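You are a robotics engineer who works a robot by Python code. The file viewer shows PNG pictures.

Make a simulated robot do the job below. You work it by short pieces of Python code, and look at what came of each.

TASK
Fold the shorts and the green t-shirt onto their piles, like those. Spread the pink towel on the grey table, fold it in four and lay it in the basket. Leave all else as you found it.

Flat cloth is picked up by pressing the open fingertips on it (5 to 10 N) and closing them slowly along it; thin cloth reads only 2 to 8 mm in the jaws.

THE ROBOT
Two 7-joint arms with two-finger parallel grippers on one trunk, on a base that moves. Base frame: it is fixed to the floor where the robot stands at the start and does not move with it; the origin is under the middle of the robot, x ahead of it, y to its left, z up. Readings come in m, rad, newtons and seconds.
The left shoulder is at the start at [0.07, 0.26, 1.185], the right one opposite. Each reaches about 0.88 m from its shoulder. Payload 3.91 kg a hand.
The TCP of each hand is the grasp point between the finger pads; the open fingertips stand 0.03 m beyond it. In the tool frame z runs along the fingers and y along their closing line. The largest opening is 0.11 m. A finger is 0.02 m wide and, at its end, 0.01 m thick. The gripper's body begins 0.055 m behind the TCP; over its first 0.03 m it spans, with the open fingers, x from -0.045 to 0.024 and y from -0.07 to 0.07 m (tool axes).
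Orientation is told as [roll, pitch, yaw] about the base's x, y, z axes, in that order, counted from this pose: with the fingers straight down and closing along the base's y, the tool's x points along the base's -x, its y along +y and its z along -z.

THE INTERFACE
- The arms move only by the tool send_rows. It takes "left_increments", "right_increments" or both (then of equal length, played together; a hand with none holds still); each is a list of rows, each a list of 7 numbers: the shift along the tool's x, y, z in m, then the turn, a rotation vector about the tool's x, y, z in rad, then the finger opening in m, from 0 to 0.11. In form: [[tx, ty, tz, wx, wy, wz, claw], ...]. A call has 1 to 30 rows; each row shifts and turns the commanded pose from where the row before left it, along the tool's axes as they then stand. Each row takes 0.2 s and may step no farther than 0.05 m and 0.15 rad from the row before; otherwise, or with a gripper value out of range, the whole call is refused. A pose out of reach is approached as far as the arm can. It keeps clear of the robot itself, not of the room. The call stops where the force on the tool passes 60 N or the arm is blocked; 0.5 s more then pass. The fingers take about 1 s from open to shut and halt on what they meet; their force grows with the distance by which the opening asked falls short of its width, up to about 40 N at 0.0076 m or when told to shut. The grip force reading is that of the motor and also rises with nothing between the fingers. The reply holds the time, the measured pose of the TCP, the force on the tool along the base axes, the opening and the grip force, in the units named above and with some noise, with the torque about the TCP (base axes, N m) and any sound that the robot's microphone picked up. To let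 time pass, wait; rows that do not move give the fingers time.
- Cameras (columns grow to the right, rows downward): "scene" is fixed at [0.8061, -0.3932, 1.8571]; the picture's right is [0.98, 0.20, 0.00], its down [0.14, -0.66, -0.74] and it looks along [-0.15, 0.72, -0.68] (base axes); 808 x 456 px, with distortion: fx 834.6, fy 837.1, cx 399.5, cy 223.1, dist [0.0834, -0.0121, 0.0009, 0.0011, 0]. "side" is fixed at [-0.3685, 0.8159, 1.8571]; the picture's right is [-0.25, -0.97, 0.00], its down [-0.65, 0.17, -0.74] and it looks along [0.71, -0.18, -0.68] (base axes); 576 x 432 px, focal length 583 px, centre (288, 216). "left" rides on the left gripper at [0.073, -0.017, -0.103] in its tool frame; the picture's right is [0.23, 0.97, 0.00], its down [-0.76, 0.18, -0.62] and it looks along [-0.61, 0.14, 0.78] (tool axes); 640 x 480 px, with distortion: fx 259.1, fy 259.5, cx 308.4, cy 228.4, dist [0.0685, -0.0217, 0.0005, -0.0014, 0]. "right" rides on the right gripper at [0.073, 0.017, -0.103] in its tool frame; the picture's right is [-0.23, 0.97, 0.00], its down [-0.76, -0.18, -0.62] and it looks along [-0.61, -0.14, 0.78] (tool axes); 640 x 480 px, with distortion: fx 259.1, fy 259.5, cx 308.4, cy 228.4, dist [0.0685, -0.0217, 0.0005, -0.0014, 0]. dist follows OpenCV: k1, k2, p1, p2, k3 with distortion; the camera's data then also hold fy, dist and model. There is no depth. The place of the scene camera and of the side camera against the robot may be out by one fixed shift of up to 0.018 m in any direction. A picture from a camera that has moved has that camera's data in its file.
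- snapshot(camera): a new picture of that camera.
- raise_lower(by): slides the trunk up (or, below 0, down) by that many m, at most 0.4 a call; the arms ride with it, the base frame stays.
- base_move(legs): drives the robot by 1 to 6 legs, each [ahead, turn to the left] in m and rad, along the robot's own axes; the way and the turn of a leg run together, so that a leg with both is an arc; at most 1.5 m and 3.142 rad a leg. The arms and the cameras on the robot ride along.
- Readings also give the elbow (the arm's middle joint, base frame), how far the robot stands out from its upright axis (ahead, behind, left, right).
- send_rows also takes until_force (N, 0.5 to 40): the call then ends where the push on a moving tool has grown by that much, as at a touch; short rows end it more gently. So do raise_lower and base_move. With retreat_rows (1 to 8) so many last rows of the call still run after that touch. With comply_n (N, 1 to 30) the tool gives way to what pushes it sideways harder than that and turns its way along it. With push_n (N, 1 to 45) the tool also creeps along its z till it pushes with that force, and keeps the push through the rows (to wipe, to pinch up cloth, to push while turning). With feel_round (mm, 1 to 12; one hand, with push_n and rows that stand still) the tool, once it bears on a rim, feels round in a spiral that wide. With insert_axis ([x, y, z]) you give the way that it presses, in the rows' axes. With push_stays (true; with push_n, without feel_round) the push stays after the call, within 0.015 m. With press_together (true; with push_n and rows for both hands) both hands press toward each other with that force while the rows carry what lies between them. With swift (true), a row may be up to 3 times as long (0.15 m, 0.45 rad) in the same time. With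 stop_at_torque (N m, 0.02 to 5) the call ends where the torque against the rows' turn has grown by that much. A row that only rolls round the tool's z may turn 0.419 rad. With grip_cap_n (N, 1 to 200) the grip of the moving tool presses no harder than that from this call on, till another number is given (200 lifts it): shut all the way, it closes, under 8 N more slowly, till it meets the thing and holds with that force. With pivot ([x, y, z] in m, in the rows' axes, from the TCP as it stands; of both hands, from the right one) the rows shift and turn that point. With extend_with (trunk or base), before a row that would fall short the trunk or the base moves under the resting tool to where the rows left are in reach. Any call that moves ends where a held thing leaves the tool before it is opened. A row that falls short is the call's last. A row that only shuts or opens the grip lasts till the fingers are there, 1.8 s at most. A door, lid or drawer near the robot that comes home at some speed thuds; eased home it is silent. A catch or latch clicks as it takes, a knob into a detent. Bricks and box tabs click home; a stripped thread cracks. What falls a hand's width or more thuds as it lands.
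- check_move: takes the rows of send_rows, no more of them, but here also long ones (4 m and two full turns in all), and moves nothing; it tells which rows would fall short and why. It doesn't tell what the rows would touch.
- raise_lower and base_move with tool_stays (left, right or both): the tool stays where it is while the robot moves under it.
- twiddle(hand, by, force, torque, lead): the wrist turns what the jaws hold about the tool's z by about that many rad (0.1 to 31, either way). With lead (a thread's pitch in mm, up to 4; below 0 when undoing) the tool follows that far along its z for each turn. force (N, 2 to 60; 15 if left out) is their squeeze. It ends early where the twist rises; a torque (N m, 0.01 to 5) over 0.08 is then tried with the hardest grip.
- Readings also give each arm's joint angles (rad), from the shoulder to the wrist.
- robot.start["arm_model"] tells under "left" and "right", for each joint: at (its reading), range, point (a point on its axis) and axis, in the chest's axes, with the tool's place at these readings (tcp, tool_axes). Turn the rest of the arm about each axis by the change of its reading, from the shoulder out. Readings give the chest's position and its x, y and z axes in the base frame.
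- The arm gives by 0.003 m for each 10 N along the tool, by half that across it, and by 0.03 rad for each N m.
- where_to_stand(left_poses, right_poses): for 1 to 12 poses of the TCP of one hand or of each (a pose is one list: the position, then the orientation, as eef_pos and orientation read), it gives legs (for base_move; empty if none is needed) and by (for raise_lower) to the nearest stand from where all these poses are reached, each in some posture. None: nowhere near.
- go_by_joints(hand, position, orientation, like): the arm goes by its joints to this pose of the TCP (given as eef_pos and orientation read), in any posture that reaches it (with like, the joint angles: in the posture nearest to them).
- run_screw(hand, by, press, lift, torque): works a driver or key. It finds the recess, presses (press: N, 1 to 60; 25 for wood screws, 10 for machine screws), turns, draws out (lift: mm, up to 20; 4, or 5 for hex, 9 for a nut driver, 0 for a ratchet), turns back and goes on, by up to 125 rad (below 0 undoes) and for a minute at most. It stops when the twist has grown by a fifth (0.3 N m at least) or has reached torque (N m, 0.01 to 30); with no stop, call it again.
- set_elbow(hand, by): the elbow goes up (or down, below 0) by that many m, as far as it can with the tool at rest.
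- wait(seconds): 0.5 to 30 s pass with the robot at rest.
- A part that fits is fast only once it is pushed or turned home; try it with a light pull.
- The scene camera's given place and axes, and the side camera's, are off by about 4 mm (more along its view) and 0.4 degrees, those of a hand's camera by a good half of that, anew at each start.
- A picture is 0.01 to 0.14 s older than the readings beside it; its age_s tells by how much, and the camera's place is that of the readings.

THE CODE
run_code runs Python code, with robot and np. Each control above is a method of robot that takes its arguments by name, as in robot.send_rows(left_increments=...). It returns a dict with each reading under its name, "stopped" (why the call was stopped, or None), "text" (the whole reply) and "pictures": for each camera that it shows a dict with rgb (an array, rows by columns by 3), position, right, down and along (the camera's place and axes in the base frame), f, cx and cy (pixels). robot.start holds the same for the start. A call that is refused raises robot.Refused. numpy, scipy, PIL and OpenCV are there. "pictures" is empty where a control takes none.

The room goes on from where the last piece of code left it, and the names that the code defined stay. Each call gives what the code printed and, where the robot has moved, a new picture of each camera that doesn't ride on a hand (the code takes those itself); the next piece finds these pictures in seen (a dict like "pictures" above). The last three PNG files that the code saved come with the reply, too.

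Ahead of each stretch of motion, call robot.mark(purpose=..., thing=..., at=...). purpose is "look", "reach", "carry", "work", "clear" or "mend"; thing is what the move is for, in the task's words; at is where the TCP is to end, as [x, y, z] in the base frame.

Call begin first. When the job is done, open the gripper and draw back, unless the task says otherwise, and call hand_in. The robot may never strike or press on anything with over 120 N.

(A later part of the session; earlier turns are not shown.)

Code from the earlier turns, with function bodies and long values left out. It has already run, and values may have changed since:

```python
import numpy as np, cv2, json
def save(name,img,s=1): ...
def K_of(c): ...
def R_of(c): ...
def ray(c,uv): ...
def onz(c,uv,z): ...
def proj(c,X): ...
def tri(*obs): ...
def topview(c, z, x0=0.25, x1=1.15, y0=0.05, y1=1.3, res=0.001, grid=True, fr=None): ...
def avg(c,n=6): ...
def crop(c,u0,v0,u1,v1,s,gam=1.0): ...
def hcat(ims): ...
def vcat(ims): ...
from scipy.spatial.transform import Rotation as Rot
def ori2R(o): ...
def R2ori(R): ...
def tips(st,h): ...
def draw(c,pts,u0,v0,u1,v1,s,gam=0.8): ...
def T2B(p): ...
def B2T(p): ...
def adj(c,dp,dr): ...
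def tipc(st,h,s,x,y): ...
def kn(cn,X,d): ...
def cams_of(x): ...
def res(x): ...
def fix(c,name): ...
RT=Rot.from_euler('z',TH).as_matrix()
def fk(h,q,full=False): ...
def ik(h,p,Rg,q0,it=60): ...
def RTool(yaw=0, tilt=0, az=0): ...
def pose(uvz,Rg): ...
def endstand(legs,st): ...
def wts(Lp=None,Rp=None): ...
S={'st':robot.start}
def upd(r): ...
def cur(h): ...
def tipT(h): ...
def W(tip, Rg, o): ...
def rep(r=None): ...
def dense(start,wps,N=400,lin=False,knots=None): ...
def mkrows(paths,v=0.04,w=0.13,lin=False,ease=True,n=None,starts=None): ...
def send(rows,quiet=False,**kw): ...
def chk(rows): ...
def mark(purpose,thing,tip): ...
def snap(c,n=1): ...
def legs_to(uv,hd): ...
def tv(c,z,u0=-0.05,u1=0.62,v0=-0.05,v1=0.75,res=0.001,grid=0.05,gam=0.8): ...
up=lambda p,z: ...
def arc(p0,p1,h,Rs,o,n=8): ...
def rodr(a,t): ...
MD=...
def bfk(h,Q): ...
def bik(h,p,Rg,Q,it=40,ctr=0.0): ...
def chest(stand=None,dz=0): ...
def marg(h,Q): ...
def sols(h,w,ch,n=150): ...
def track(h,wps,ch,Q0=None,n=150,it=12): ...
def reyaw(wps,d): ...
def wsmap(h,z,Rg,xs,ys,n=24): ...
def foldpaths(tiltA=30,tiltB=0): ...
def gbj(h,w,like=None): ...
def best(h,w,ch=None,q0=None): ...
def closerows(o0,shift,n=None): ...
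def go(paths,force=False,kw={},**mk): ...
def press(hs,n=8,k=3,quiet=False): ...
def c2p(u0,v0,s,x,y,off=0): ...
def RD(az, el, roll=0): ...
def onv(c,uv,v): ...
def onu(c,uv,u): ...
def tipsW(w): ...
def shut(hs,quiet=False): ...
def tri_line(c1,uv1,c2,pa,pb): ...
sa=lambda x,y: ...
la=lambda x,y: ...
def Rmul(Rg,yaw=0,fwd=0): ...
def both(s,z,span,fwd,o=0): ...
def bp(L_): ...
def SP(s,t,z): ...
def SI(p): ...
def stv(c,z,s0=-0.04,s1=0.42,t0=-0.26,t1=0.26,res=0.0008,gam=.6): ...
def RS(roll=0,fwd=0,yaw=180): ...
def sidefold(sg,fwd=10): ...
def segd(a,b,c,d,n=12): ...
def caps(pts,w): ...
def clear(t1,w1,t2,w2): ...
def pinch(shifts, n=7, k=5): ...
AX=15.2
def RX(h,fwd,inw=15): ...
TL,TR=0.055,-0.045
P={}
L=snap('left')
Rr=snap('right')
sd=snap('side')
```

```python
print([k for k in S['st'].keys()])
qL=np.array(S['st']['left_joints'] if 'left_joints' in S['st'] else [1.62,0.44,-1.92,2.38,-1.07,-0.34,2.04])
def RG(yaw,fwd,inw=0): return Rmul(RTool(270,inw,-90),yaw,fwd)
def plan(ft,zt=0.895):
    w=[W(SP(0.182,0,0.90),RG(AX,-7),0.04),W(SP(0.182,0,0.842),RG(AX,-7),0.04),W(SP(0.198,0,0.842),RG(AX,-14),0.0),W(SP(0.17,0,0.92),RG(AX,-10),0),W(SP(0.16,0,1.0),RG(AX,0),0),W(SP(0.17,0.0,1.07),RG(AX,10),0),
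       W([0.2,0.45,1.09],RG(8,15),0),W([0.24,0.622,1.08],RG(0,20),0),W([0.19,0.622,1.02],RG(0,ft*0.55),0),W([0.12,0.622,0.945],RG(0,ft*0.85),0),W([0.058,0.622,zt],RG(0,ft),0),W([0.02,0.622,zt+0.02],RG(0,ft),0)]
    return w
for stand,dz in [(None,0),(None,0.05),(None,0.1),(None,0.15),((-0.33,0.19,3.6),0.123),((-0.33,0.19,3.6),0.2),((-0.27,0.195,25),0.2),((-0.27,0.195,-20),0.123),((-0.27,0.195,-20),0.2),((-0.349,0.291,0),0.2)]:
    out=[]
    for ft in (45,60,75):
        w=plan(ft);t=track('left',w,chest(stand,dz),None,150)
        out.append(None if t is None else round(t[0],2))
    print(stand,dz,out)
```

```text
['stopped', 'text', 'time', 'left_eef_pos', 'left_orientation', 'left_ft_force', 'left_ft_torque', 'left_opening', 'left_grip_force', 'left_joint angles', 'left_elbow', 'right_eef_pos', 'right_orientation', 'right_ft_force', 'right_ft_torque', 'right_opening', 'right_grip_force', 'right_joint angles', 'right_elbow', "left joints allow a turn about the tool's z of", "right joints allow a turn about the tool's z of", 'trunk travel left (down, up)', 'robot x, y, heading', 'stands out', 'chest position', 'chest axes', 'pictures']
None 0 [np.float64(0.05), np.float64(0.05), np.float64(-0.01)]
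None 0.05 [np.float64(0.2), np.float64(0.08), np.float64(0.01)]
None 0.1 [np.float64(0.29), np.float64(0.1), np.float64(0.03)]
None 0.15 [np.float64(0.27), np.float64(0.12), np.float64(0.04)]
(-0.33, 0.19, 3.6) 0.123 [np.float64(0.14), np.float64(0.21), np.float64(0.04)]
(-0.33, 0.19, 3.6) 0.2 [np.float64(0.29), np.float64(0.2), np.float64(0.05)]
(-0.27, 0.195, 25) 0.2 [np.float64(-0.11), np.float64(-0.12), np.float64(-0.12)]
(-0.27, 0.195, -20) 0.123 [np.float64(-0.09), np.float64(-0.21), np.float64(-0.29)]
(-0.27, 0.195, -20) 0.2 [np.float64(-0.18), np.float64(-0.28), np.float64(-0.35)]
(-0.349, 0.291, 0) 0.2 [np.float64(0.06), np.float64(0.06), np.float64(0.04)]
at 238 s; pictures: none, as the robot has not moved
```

```python
np.set_printoptions(precision=3,suppress=True,linewidth=170)
print(MD['left']['lo'],MD['left']['hi'],S['st']['trunk travel left (down, up)'])
qL=np.array(S['st']['left_joint angles'])
for dz in (0.05,0.1):
  for ft in (50,60):
    w=plan(ft);t=track('left',w,chest(None,dz),qL,150);print(dz,ft,t[0]);print(t[1])
t=track('left',plan(55),chest(None,0.1),qL,150)
print(np.array([B2T(p) for p in t[2][-1]]))
```

```text
[-1.152 -0.401 -2.566  0.035 -1.466 -2.007 -3.002] [2.967 2.566 2.566 2.513 1.466 2.007 3.002] [-0.819, 0.121]
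0.05 50 0.2380049999911933
[[ 1.457  0.114 -2.026  1.613 -1.092 -0.01   1.695]
 [ 1.351  0.081 -2.083  1.471 -1.02  -0.045  1.602]
 [ 1.346  0.061 -2.086  1.289 -1.03   0.167  1.465]
 [ 1.485  0.126 -1.998  1.653 -1.114  0.054  1.72 ]
 [ 1.676  0.108 -1.959  1.951 -1.181 -0.039  2.016]
 [ 1.885  0.057 -1.953  2.107 -1.207 -0.048  2.21 ]
 [ 1.972  0.532 -2.094  2.212 -1.151 -0.162  1.688]
 [ 1.971  0.999 -2.166  1.989 -1.031 -0.175  0.868]
 [ 1.791  1.163 -2.183  2.182 -0.843 -0.518  0.783]
 [ 1.169  1.356 -2.22   2.264  0.317 -0.822 -0.161]
 [ 0.675  1.234 -2.234  2.168  1.116 -0.618 -0.662]
 [ 0.519  1.29  -2.178  2.272  1.228 -0.547 -0.81 ]]
0.05 60 0.07486576373638942
[[ 1.457  0.114 -2.026  1.613 -1.092 -0.01   1.695]
 [ 1.351  0.081 -2.083  1.471 -1.02  -0.045  1.602]
 [ 1.346  0.061 -2.086  1.289 -1.03   0.167  1.465]
 [ 1.485  0.126 -1.998  1.653 -1.114  0.054  1.72 ]
 [ 1.676  0.108 -1.959  1.951 -1.181 -0.039  2.016]
 [ 1.885  0.057 -1.953  2.107 -1.207 -0.048  2.21 ]
 [ 1.972  0.532 -2.094  2.212 -1.151 -0.162  1.688]
 [ 1.971  0.999 -2.166  1.989 -1.031 -0.175  0.868]
 [ 1.743  1.22  -2.18   2.223 -0.726 -0.63   0.686]
 [ 0.974  1.299 -2.255  2.237  0.833 -0.735 -0.504]
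 [ 0.482  1.157 -2.143  2.065  1.351 -0.448 -0.763]
 [ 0.281  1.219 -2.01   2.167  1.391 -0.358 -0.877]]
0.1 50 0.2387549605540582
[[ 1.35   0.094 -2.045  1.487 -1.057 -0.057  1.6  ]
 [ 1.241  0.053 -2.094  1.314 -0.981 -0.068  1.493]
 [ 1.234  0.019 -2.096  1.109 -1.007  0.157  1.355]
 [ 1.368  0.112 -1.999  1.532 -1.104 -0.01   1.621]
 [ 1.545  0.106 -1.972  1.868 -1.19  -0.14   1.941]
 [ 1.75   0.046 -1.986  2.055 -1.227 -0.168  2.176]
 [ 1.838  0.526 -2.106  2.168 -1.134 -0.285  1.653]
 [ 1.828  0.996 -2.152  1.948 -0.946 -0.26   0.816]
 [ 1.618  1.145 -2.167  2.104 -0.688 -0.582  0.665]
 [ 1.019  1.252 -2.217  2.13   0.494 -0.775 -0.221]
 [ 0.601  1.135 -2.207  1.989  1.115 -0.592 -0.564]
 [ 0.467  1.192 -2.153  2.091  1.218 -0.535 -0.704]]
0.1 60 0.09723178957728251
[[ 1.35   0.094 -2.045  1.487 -1.057 -0.057  1.6  ]
 [ 1.241  0.053 -2.094  1.314 -0.981 -0.068  1.493]
 [ 1.234  0.019 -2.096  1.109 -1.007  0.157  1.355]
 [ 1.368  0.112 -1.999  1.532 -1.104 -0.01   1.621]
 [ 1.545  0.106 -1.972  1.868 -1.19  -0.14   1.941]
 [ 1.75   0.046 -1.986  2.055 -1.227 -0.168  2.176]
 [ 1.838  0.526 -2.106  2.168 -1.134 -0.285  1.653]
 [ 1.828  0.996 -2.152  1.948 -0.946 -0.26   0.816]
 [ 1.558  1.198 -2.165  2.139 -0.53  -0.68   0.539]
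 [ 0.856  1.197 -2.231  2.084  0.904 -0.687 -0.472]
 [ 0.427  1.061 -2.117  1.865  1.332 -0.443 -0.643]
 [ 0.251  1.124 -1.987  1.97   1.369 -0.36  -0.761]]
[[-0.212  0.387  1.408]
 [-0.217  0.459  1.408]
 [-0.207  0.564  1.366]
 [-0.19   0.797  1.238]
 [-0.23   0.647  1.063]
 [-0.16   0.622  1.041]
 [-0.115  0.622  1.01 ]]
at 238 s; pictures: none, as the robot has not moved
```

```python
mark('reach','green t-shirt',SP(0.182,-0.003,0.845))
P={'left':[W(SP(0.165,0.015,0.925),RG(AX,-5,4),0.044),W(SP(0.182,-0.003,0.885),RG(AX,-7),0.044)],
   'right':[W([0.15,0.11,0.99],RX('right',0),0.04),W([0.17,0.06,1.0],RX('right',0,20),0.04)]}
r=go(P,v=0.03)
L=snap('left');Rr=snap('right')
save('a.png',hcat([L['rgb'],Rr['rgb']]),1)
save('b.png',hcat([stv(L,0.85,-0.04,0.28,-0.14,0.14,0.0005),stv(Rr,0.85,-0.04,0.28,-0.14,0.14,0.0005)]),1)
```

```text
check(7 rows,/1): every row is in reach
t 240.2 stopped None base [-0.273  0.195] 3.6 chest z 1.3081
  left tip [0.168 0.282 0.885] ori [ -7.1  -0.1 -75. ] F [-0.2, -0.5, 0.3] open 0.0441 grip 0.0 elb [0.16 0.5  1.28] q [ 1.53  0.12 -2.01  1.68 -1.11  0.04  1.75]
  right tip [0.169 0.06  1.   ] ori [  0.3 -20.3 105. ] F [-0.2, -0.2, 0.4] open 0.0382 grip 0.0 elb [ 0.14 -0.26  1.3 ] q [ 1.57  0.72 -1.68  2.11 -1.15  0.08  1.2 ]
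  # left joints allow a turn about the tool's z of: [4.887, -1.222]
  # right joints allow a turn about the tool's z of: [1.745, -4.189]
at 240 s; pictures: scene, side, a.png, b.png
```

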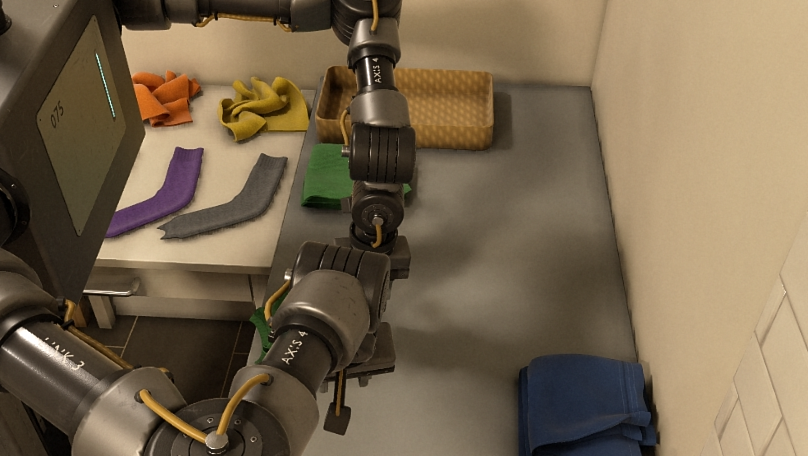

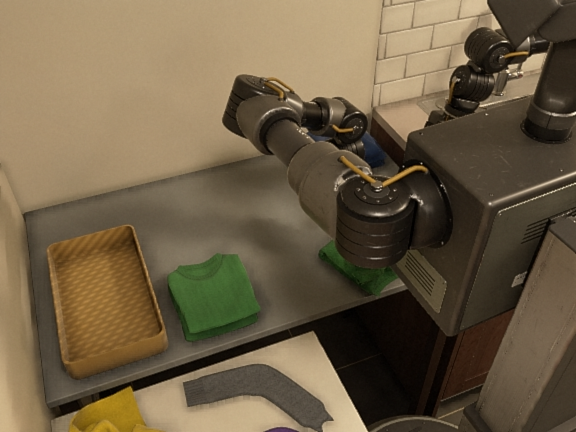

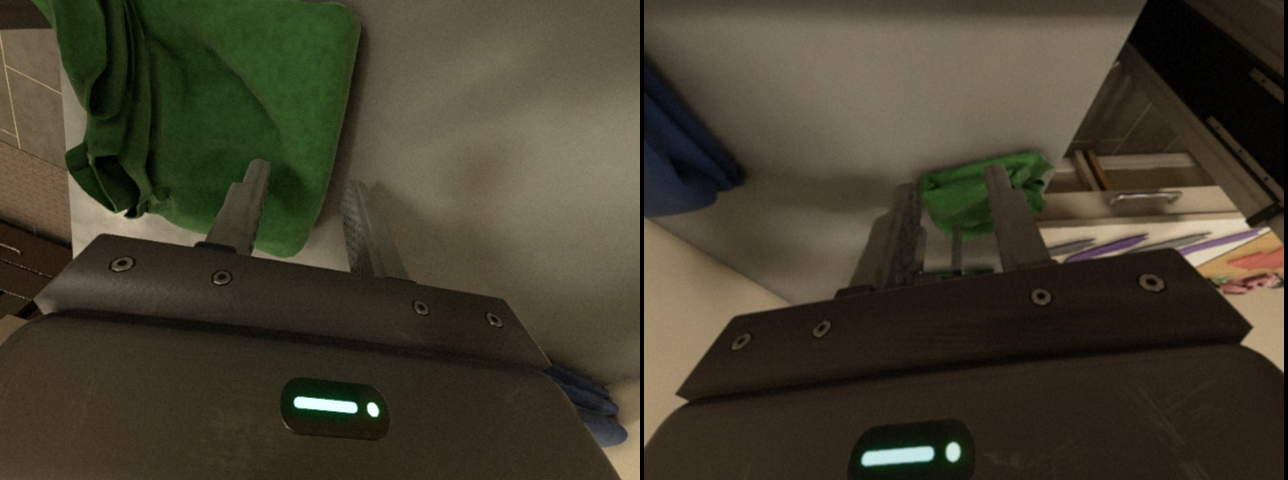

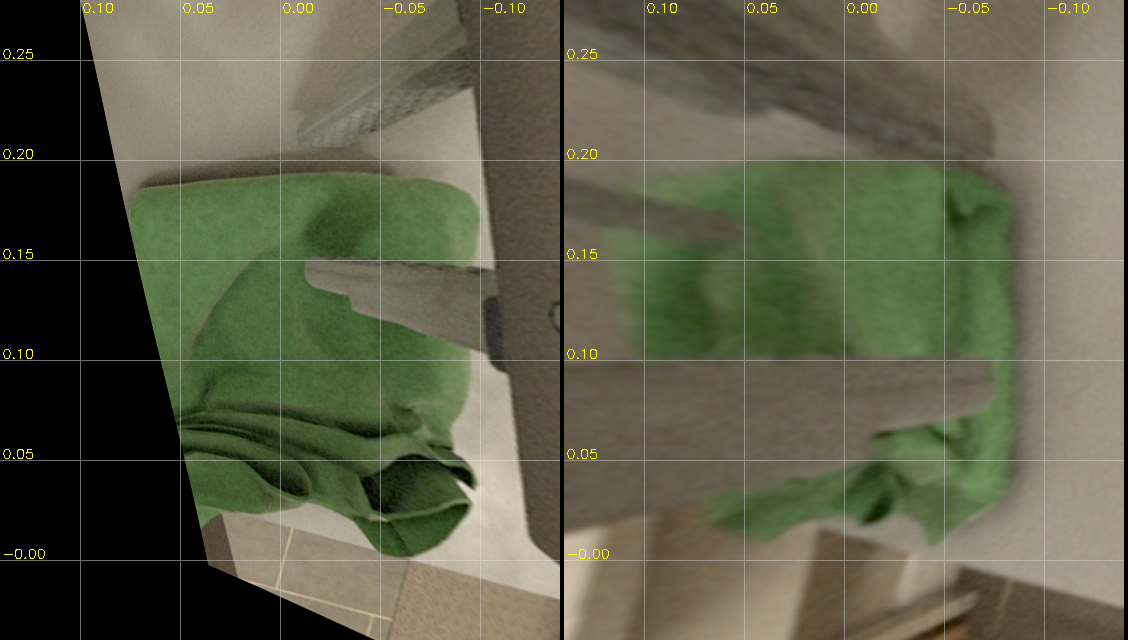

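```python
r=go({'left':[W(SP(0.178,-0.003,0.865),RG(AX,-7),0.044),W(SP(0.178,-0.003,0.851),RG(AX,-7),0.044)]},v=0.02)
r=press(['left'],7,3)
print(SI(tipT('left')), r['left_ft_torque'])
L=snap('left');Rr=snap('right')
save('a.png',hcat([L['rgb'],crop(Rr,240,120,440,270,3.2,0.7)]),1)
```

```text
check(2 rows,/1): every row is in reach
t 241.1 stopped None base [-0.273  0.195] 3.6 chest z 1.3081
  left tip [0.163 0.282 0.851] ori [ -6.7   0.  -74.5] F [-0.1, 0.0, 1.0] open 0.0441 grip 0.1 elb [0.16 0.5  1.25] q [ 1.47  0.1  -2.04  1.63 -1.08 -0.02  1.73]
  right tip [0.169 0.059 1.   ] ori [  0.3 -20.2 105. ] F [0.2, -0.1, 0.3] open 0.0382 grip 0.0 elb [ 0.14 -0.26  1.3 ] q [ 1.57  0.72 -1.68  2.11 -1.15  0.07  1.2 ]
  # left joints allow a turn about the tool's z of: [4.887, -1.396]
t 242.6 stopped None base [-0.273  0.195] 3.6 chest z 1.3081
  left tip [0.163 0.282 0.846] ori [ -6.8   0.  -74.5] F [0.6, 0.4, 6.6] open 0.0441 grip 0.1 elb [0.16 0.49 1.25] q [ 1.46  0.1  -2.04  1.62 -1.08 -0.02  1.72]
  right tip [0.169 0.06  0.999] ori [  0.3 -20.2 105. ] F [0.1, -0.2, 0.4] open 0.0382 grip 0.1 elb [ 0.14 -0.26  1.3 ] q [ 1.57  0.72 -1.68  2.11 -1.15  0.07  1.2 ]
  # left joints allow a turn about the tool's z of: [4.887, -1.396]
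[ 0.178 -0.002  0.846] [0.03, 0.1, -0.02]
at 243 s; pictures: scene, side, a.png
```

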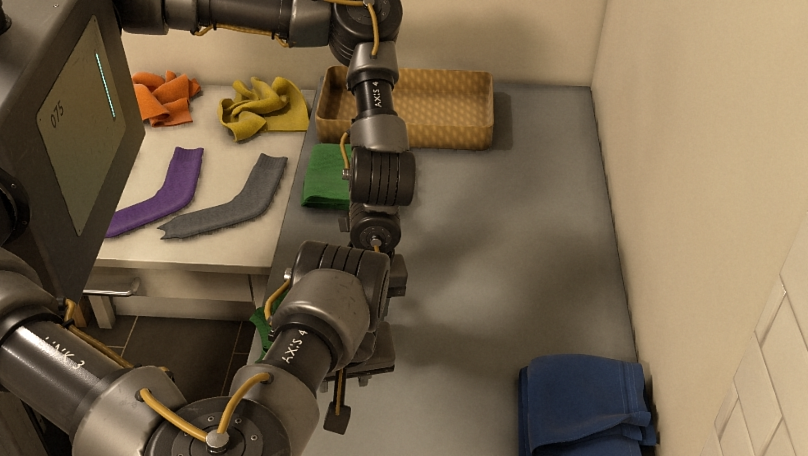

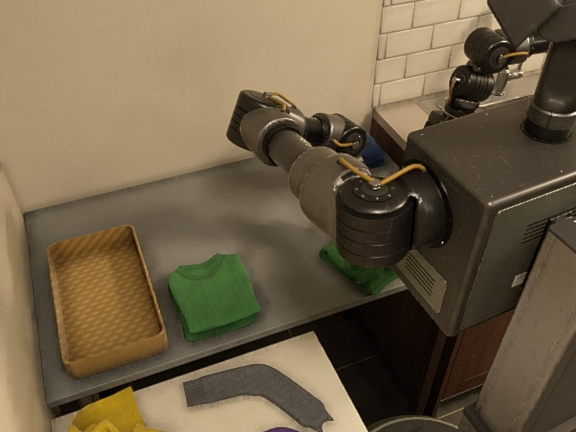

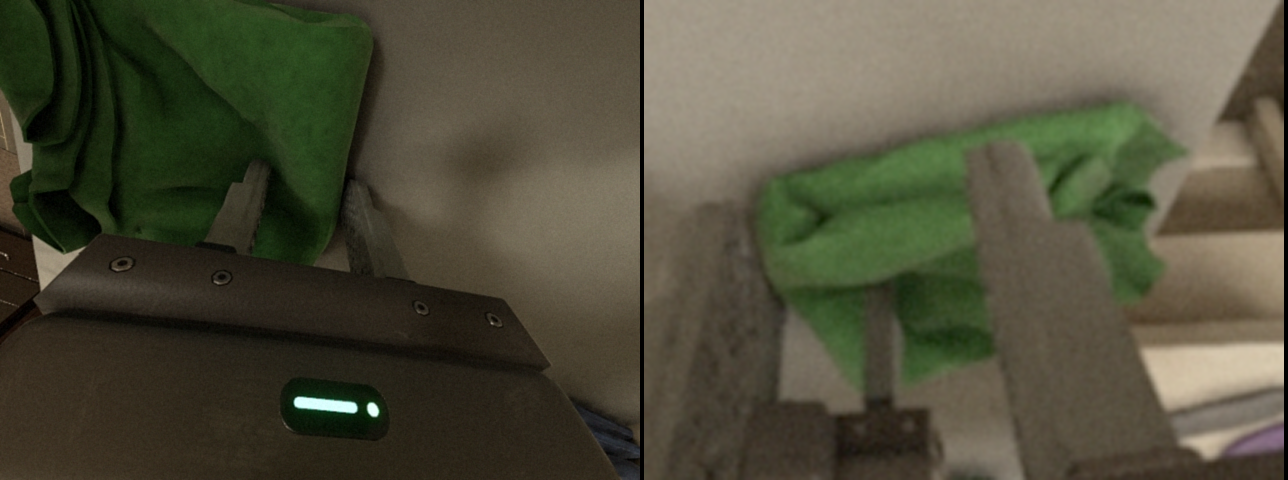

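```python
def rows_from(poses,os_):
    rows=[];p,Rg=poses[0]
    for (pn,Rn),o in zip(poses[1:],os_):
        rows.append([float(x) for x in list(Rg.T@(pn-p))+list(Rot.from_matrix(Rg.T@Rn).as_rotvec())+[o]]);p,Rg=pn,Rn
    return rows
def foldpose(o,tilt,sfar=0.199,znear=0.849):
    Rg=RG(AX,-tilt);a=np.radians(tilt)
    s=sfar-o/2*np.cos(a);z=znear-(o/2+0.005)*np.sin(a)
    return W(SP(s,-0.003,z),Rg,o)[:2]
seq=[(0.044,7),(0.044,10.5),(0.038,11.5),(0.032,13),(0.026,15),(0.02,17),(0.014,19),(0.009,20)]
poses=[foldpose(*x) for x in seq]
rows=rows_from(poses,[x[0] for x in seq[1:-1]]+[0.004])+[[0,0,0,0,0,0,0.0]]*3
print(np.array(rows));c=chk({'left':rows})
if 'every row' in c['text']:
    r=send({'left':rows},push_n=7)
    print(SI(tipT('left')), r['left_ft_torque'])
L=snap('left');Rr=snap('right')
save('a.png',hcat([L['rgb'],crop(Rr,240,120,440,270,3.2,0.7)]),1)
```

```text
[[ 0.     0.002  0.002  0.061 -0.     0.     0.044]
 [-0.     0.003 -0.001  0.017 -0.     0.     0.038]
 [ 0.     0.004 -0.001  0.026  0.    -0.     0.032]
 [ 0.     0.004 -0.001  0.035 -0.     0.     0.026]
 [-0.     0.004 -0.001  0.035 -0.     0.     0.02 ]
 [ 0.     0.004 -0.001  0.035 -0.     0.     0.014]
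 [-0.     0.003 -0.001  0.017  0.    -0.     0.004]
 [ 0.     0.     0.     0.     0.     0.     0.   ]
 [ 0.     0.     0.     0.     0.     0.     0.   ]
 [ 0.     0.     0.     0.     0.     0.     0.   ]]
check(10 rows,/1): every row is in reach
t 249.6 stopped None base [-0.273  0.195] 3.6 chest z 1.3081
  left tip [0.179 0.286 0.846] ori [-20.2   0.2 -74.6] F [-2.1, -1.5, 8.7] open 0.0086 grip 15.6 elb [0.16 0.48 1.24] q [ 1.44  0.07 -2.05  1.32 -1.1   0.34  1.48]
  right tip [0.169 0.059 1.   ] ori [  0.2 -20.2 105. ] F [0.1, 0.2, 0.1] open 0.0382 grip 0.0 elb [ 0.14 -0.26  1.3 ] q [ 1.57  0.72 -1.68  2.11 -1.15  0.08  1.2 ]
  # left joints allow a turn about the tool's z of: [4.712, -1.571]
[ 0.194 -0.002  0.846] [0.0, 0.11, 0.01]
at 250 s; pictures: scene, side, a.png
```

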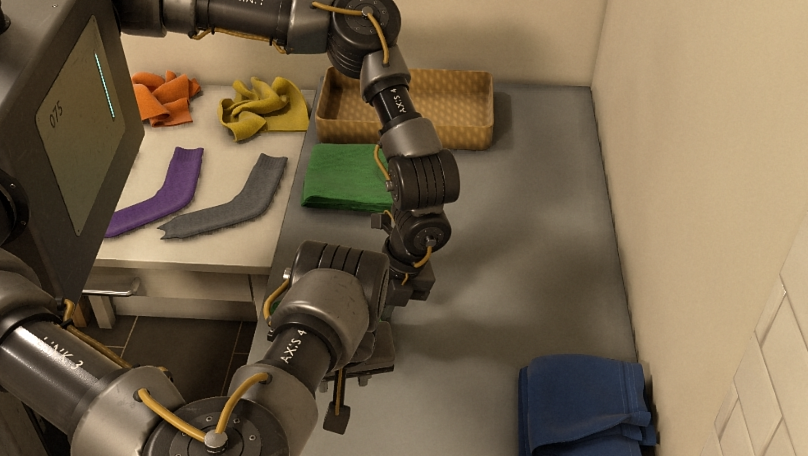

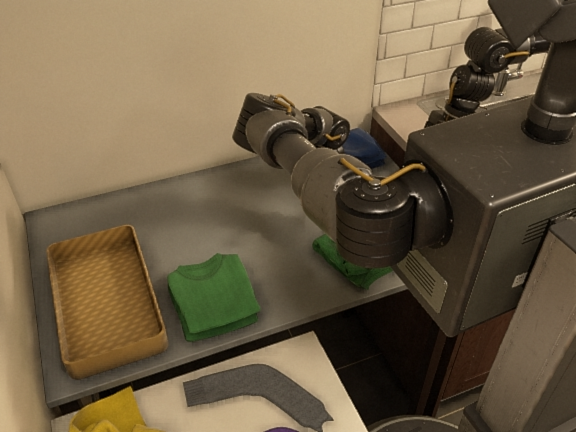

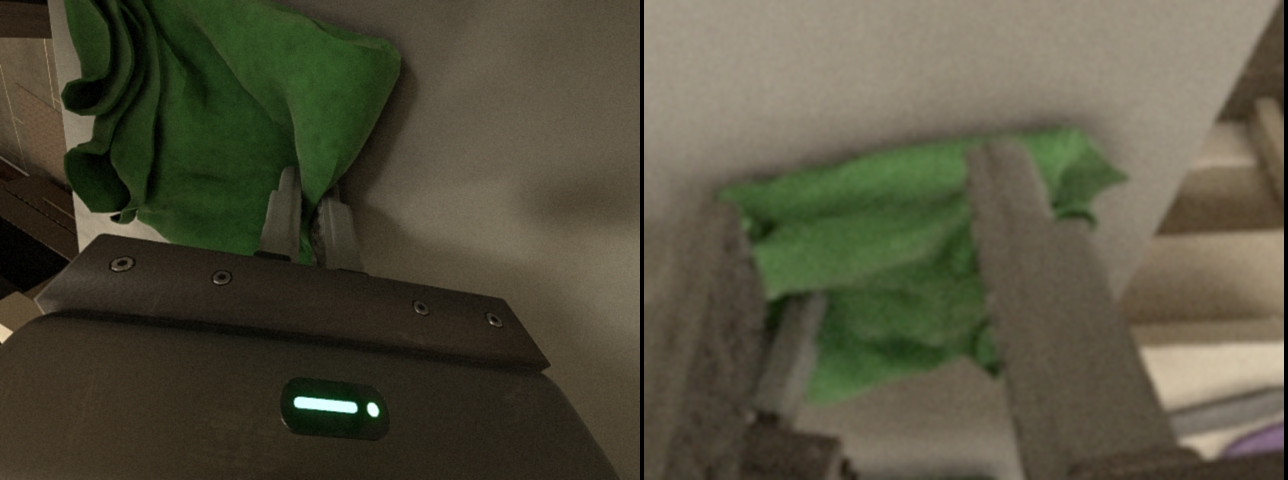

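```python
mark('carry','green t-shirt',[0.058,0.622,0.895])
w=[W(SP(0.19,-0.003,0.875),RG(AX,-18),0),W(SP(0.175,-0.003,0.94),RG(AX,-12),0),W(SP(0.17,-0.003,1.01),RG(AX,-4),0),W(SP(0.185,0.0,1.06),RG(AX,4),0)]
r=go({'left':w},v=0.025)
L=snap('left');Rr=snap('right');sd=snap('side')
save('a.png',hcat([L['rgb'],Rr['rgb']]),1)
```

```text
check(11 rows,/1): every row is in reach
t 252.3 stopped None base [-0.273  0.195] 3.6 chest z 1.3081
  left tip [0.169 0.287 1.058] ori [  4.3  -0.2 -74.9] F [-0.2, -0.8, -0.4] open 0.0074 grip 10.6 elb [0.14 0.5  1.44] q [ 1.96  0.13 -1.92  2.02 -1.18  0.15  2.07]
  right tip [0.17  0.059 1.   ] ori [  0.3 -20.2 105. ] F [0.0, -0.1, 0.2] open 0.0382 grip 0.0 elb [ 0.14 -0.26  1.3 ] q [ 1.57  0.72 -1.68  2.11 -1.15  0.08  1.2 ]
  # left joints allow a turn about the tool's z of: [5.061, -0.873]
at 253 s; pictures: scene, side, a.png
```

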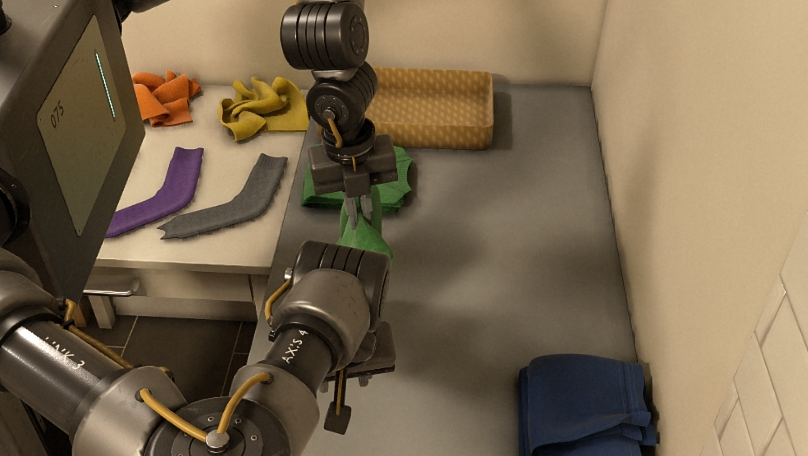

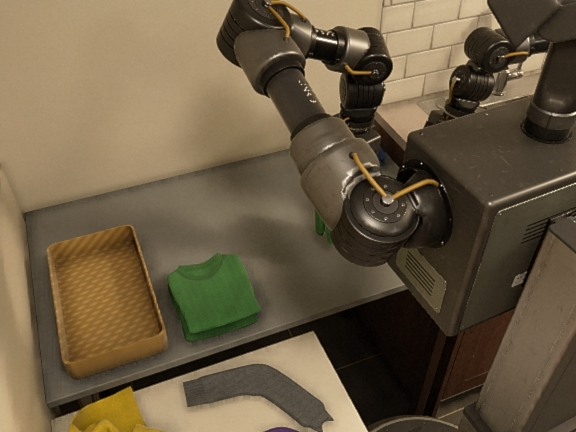

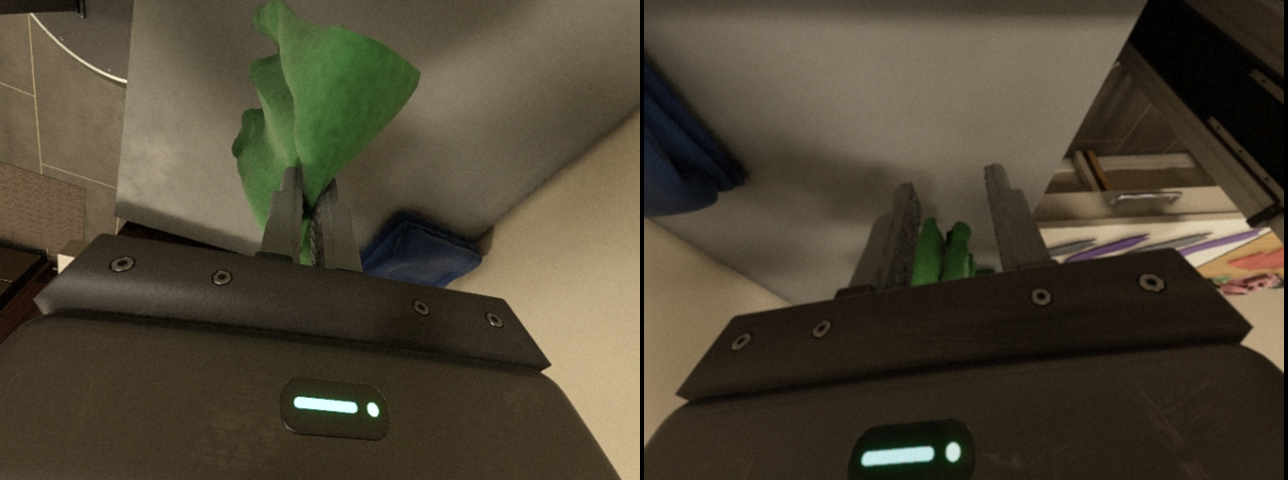

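```python
r=upd(robot.raise_lower(by=0.06));rep(r)
w=[W([0.2,0.45,1.11],RG(8,14),0),W([0.235,0.622,1.08],RG(0,20),0)]
r=go({'left':w},v=0.03)
L=snap('left');Rr=snap('right');sd=snap('side');sc=snap('scene')
save('a.png',hcat([L['rgb'],Rr['rgb']]),1)
save('b.png',hcat([crop(sc,280,40,480,240,4,0.7),crop(sd,120,150,320,350,4,0.7)]),1)
```

```text
t 255.2 stopped None base [-0.273  0.195] 3.6 chest z 1.3669
  left tip [0.17  0.286 1.117] ori [  4.3  -0.2 -74.8] F [-0.1, -0.6, -0.5] open 0.0074 grip 10.5 elb [0.14 0.5  1.5 ] q [ 1.96  0.13 -1.92  2.02 -1.18  0.15  2.07]
  right tip [0.17  0.059 1.06 ] ori [  0.3 -20.2 105. ] F [0.2, -0.2, 0.0] open 0.0382 grip 0.0 elb [ 0.14 -0.26  1.36] q [ 1.57  0.72 -1.69  2.11 -1.15  0.08  1.2 ]
check(13 rows,/1): every row is in reach
t 258.5 stopped None base [-0.273  0.195] 3.6 chest z 1.3682
  left tip [0.235 0.623 1.081] ori [ 20.1   0.3 -90.1] F [-0.1, -0.4, -0.4] open 0.007 grip 9.8 elb [-0.02  0.78  1.43] q [ 1.95  1.01 -2.16  2.   -1.03 -0.2   0.87]
  right tip [0.17  0.059 1.06 ] ori [  0.3 -20.2 105. ] F [-0.2, 0.1, 0.0] open 0.0382 grip 0.1 elb [ 0.14 -0.26  1.36] q [ 1.57  0.72 -1.69  2.11 -1.14  0.08  1.2 ]
  # left joints allow a turn about the tool's z of: [3.84, -2.094]
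at 259 s; pictures: scene, side, a.png, b.png
```

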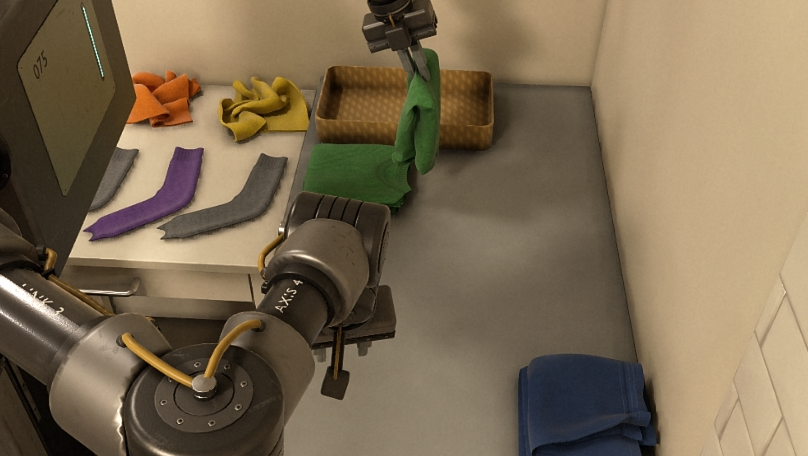

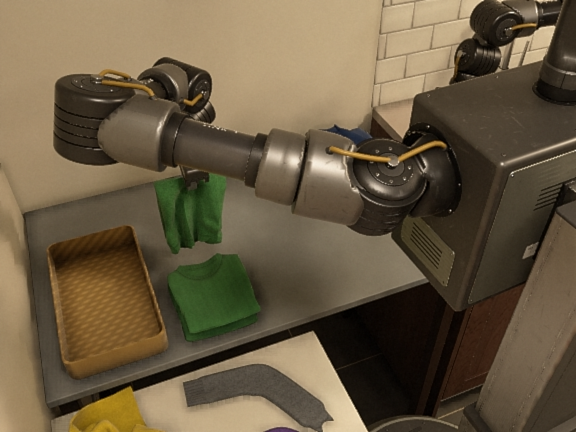

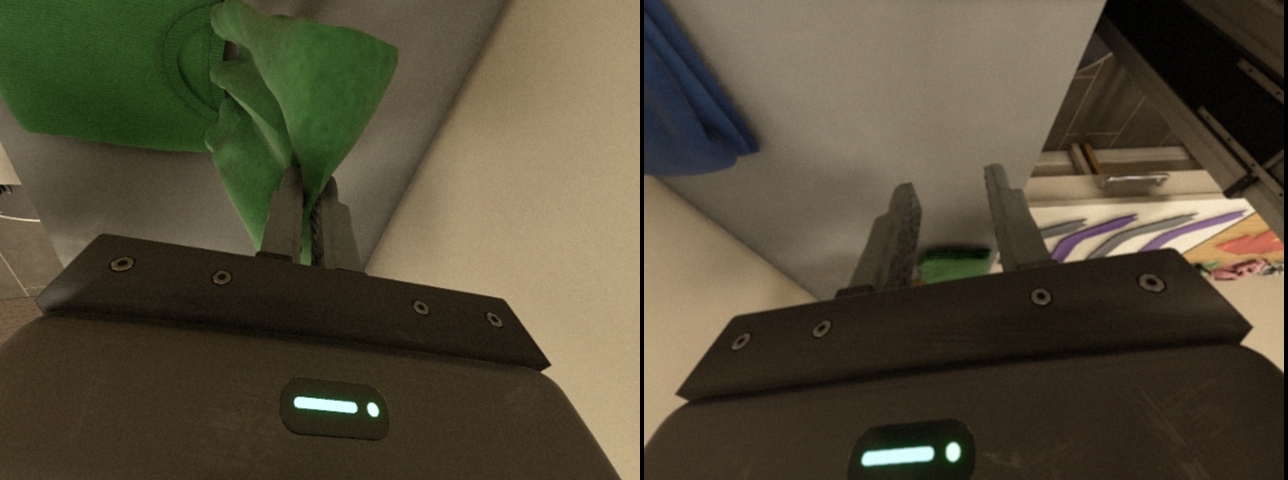

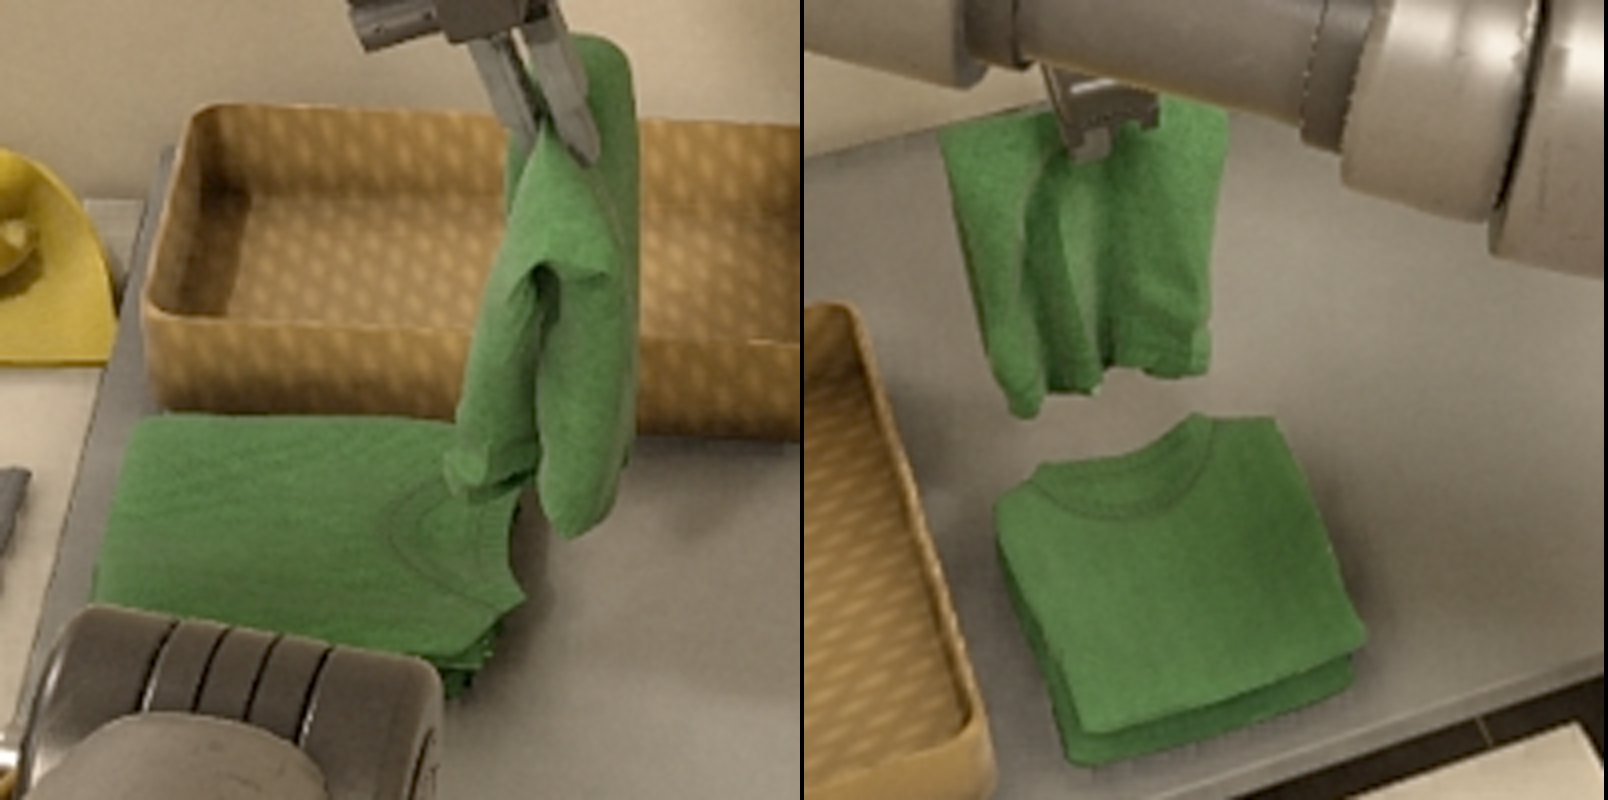

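```python
def sdp(x,y): return (120+(x-804)/4,150+y/4)
def scp(x,y): return (280+x/4,40+y/4)
for nm,p,u in [('top-left',sdp(940,128),0.26),('top-right',sdp(1228,110),0.26),('bot-left',sdp(1022,416),0.21),('bot-right',sdp(1210,372),0.22),('mid-left',sdp(968,270),0.235),('mid-right',sdp(1218,240),0.235)]:
    print(nm,onu(sd,p,u))
for nm,p in [('near-left',sdp(1085,730)),('near-right',sdp(1365,640)),('far-left',sdp(997,510)),('far-right',sdp(1274,418)),('collarL',sdp(1040,466)),('collarR',sdp(1198,414))]:
    print(nm,B2T(onz(sd,p,0.878)))
for nm,p,v in [('collar end',scp(570,537),0.55),('hem end',scp(470,495),0.55)]:
    print(nm,onv(sc,p,v))
save('a.png',hcat([tv(sd,0.878,-0.02,0.3,0.48,0.78,0.0006),tv(L,0.878,-0.02,0.3,0.48,0.78,0.0006),tv(sc,0.878,-0.02,0.3,0.48,0.78,0.0006)]))
```

```text
top-left [0.26  0.692 1.087]
top-right [0.26  0.538 1.053]
bot-left [0.21  0.684 0.916]
bot-right [0.22  0.573 0.9  ]
mid-left [0.235 0.695 1.009]
mid-right [0.235 0.557 0.984]
near-left [0.019 0.703 0.878]
near-right [0.02  0.551 0.878]
far-left [0.182 0.71  0.878]
far-right [0.192 0.545 0.878]
collarL [0.205 0.68  0.878]
collarR [0.211 0.585 0.878]
collar end [0.245 0.55  0.934]
hem end [0.202 0.55  0.955]
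at 259 s; pictures: a.png
```

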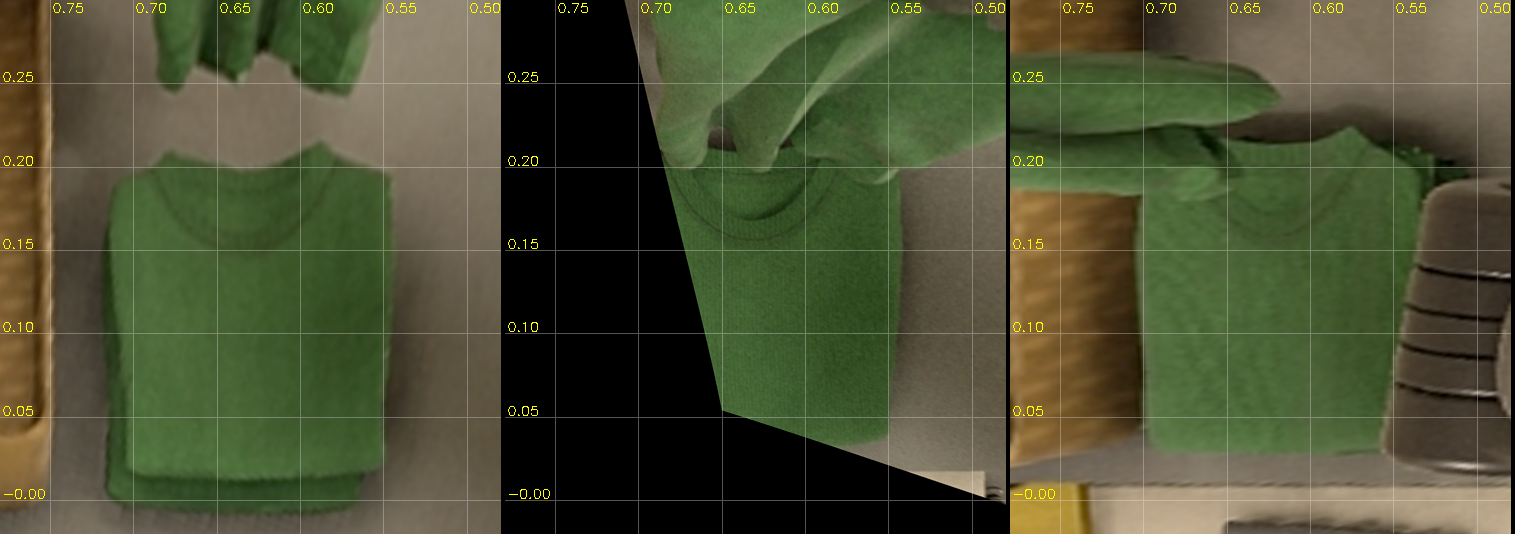

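```python
V=0.626
w=[W([0.25,V,1.04],RG(0,32),0),W([0.225,V,0.985],RG(0,42),0),W([0.165,V,0.94],RG(0,48),0),W([0.115,V,0.915],RG(0,51),0)]
r=go({'left':w},v=0.018,w=0.08)
L=snap('left');sd=snap('side');sc=snap('scene')
save('a.png',hcat([L['rgb']]),1)
save('b.png',hcat([crop(sc,260,70,460,240,4,0.7),crop(sd,130,190,300,360,4,0.7)]),1)
```

```text
check(16 rows,/1): every row is in reach
t 265.3 stopped None base [-0.273  0.195] 3.6 chest z 1.3674
  left tip [0.115 0.625 0.915] ori [ 51.1   0.  -90. ] F [0.1, -0.3, -0.1] open 0.007 grip 9.7 elb [-0.15  0.81  1.25] q [ 0.79  1.24 -2.14  2.12  0.87 -0.68 -0.5 ]
  right tip [0.17  0.059 1.06 ] ori [  0.3 -20.2 105. ] F [0.3, 0.0, 0.2] open 0.0382 grip 0.1 elb [ 0.14 -0.26  1.36] q [ 1.57  0.72 -1.69  2.11 -1.15  0.08  1.2 ]
  # left joints allow a turn about the tool's z of: [2.443, -3.491]
at 266 s; pictures: scene, side, a.png, b.png
```

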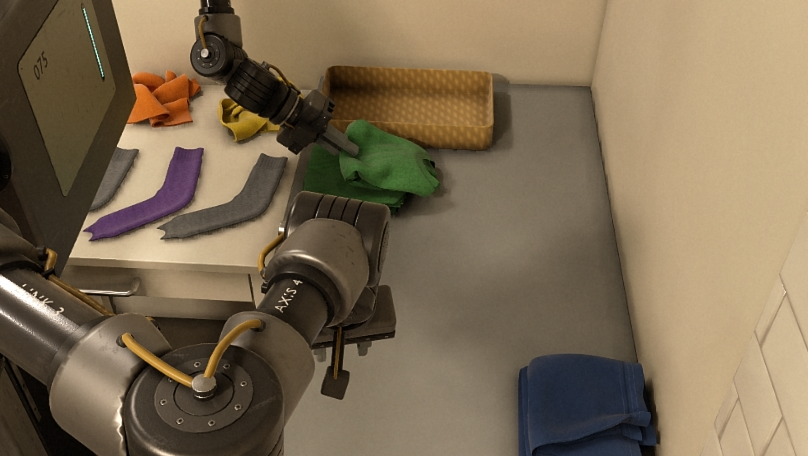

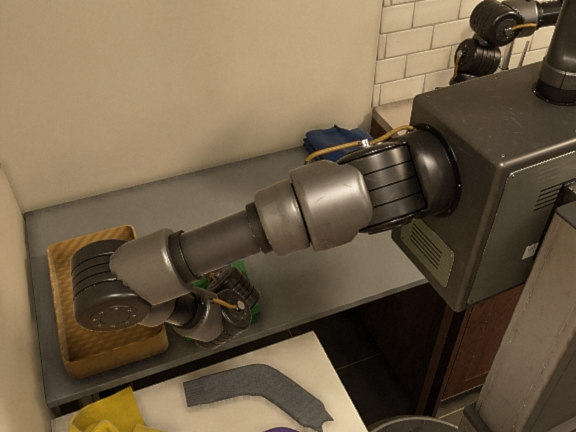

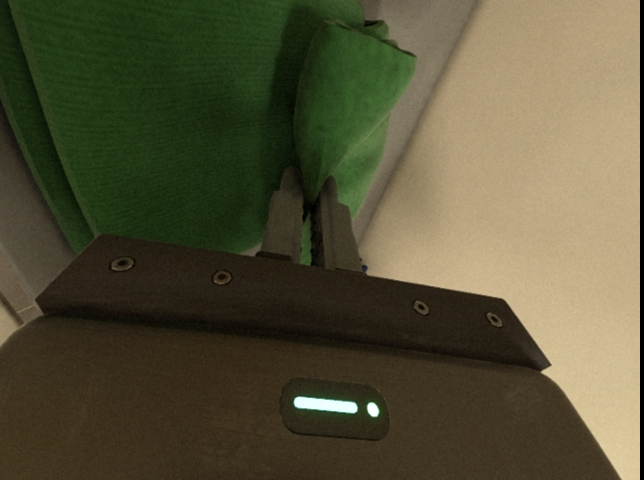

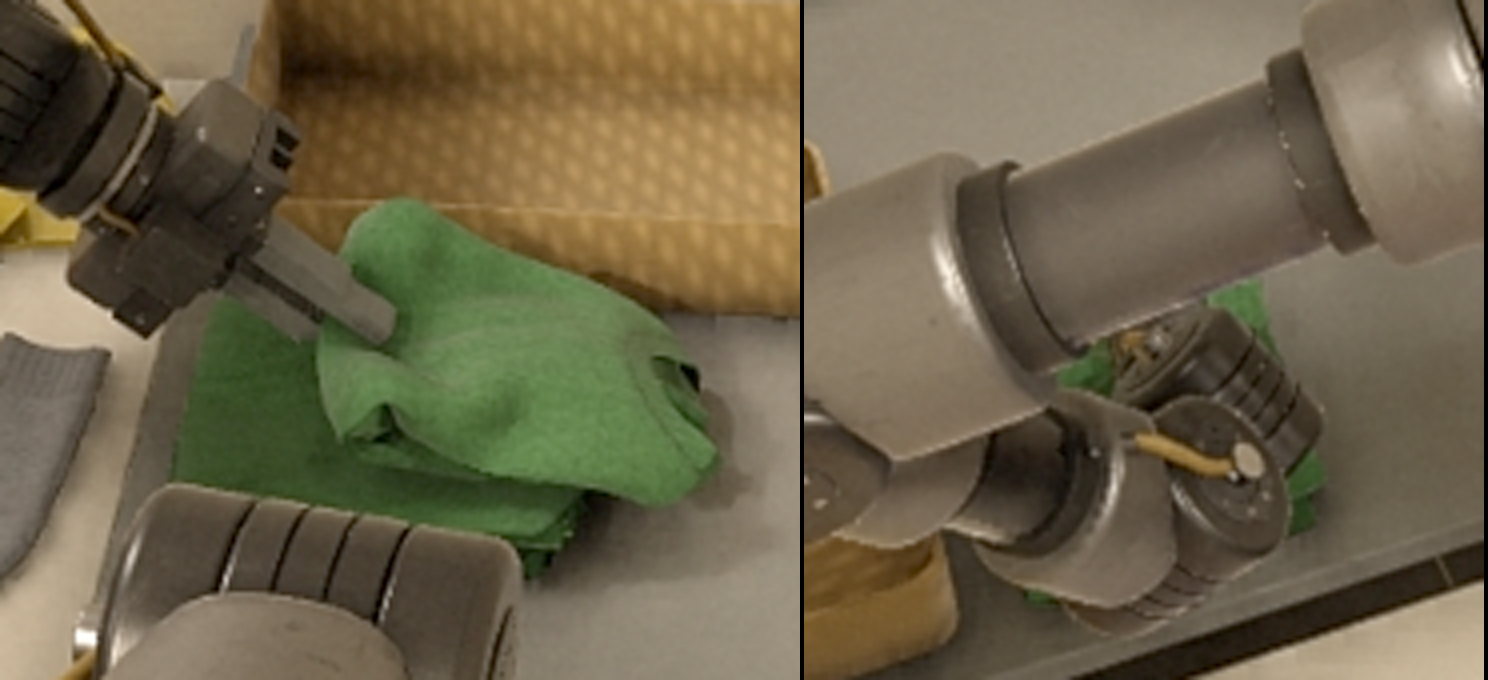

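```python
w=[W([0.085,V,0.902],RG(0,53),0),W([0.058,V,0.893],RG(0,55),0)]
r=go({'left':w},v=0.012,w=0.08)
L=snap('left');sd=snap('side');sc=snap('scene')
save('a.png',hcat([L['rgb'],tv(sc,0.895,-0.02,0.3,0.48,0.78,0.0006)]),1)
save('b.png',hcat([crop(sc,260,90,440,230,6,0.7)]),1)
```

```text
check(7 rows,/1): every row is in reach
t 267.4 stopped None base [-0.273  0.195] 3.6 chest z 1.3684
  left tip [0.058 0.626 0.893] ori [ 54.9  -0.2 -90. ] F [0.4, -0.3, 0.6] open 0.007 grip 10.3 elb [-0.17  0.8   1.22] q [ 0.51  1.2  -2.1   2.08  1.2  -0.52 -0.69]
  right tip [0.17  0.059 1.06 ] ori [  0.3 -20.2 105. ] F [0.0, 0.3, 0.3] open 0.0382 grip 0.2 elb [ 0.14 -0.26  1.36] q [ 1.57  0.72 -1.69  2.11 -1.14  0.08  1.2 ]
  # left joints allow a turn about the tool's z of: [2.269, -3.665]
at 267 s; pictures: scene, side, a.png, b.png
```

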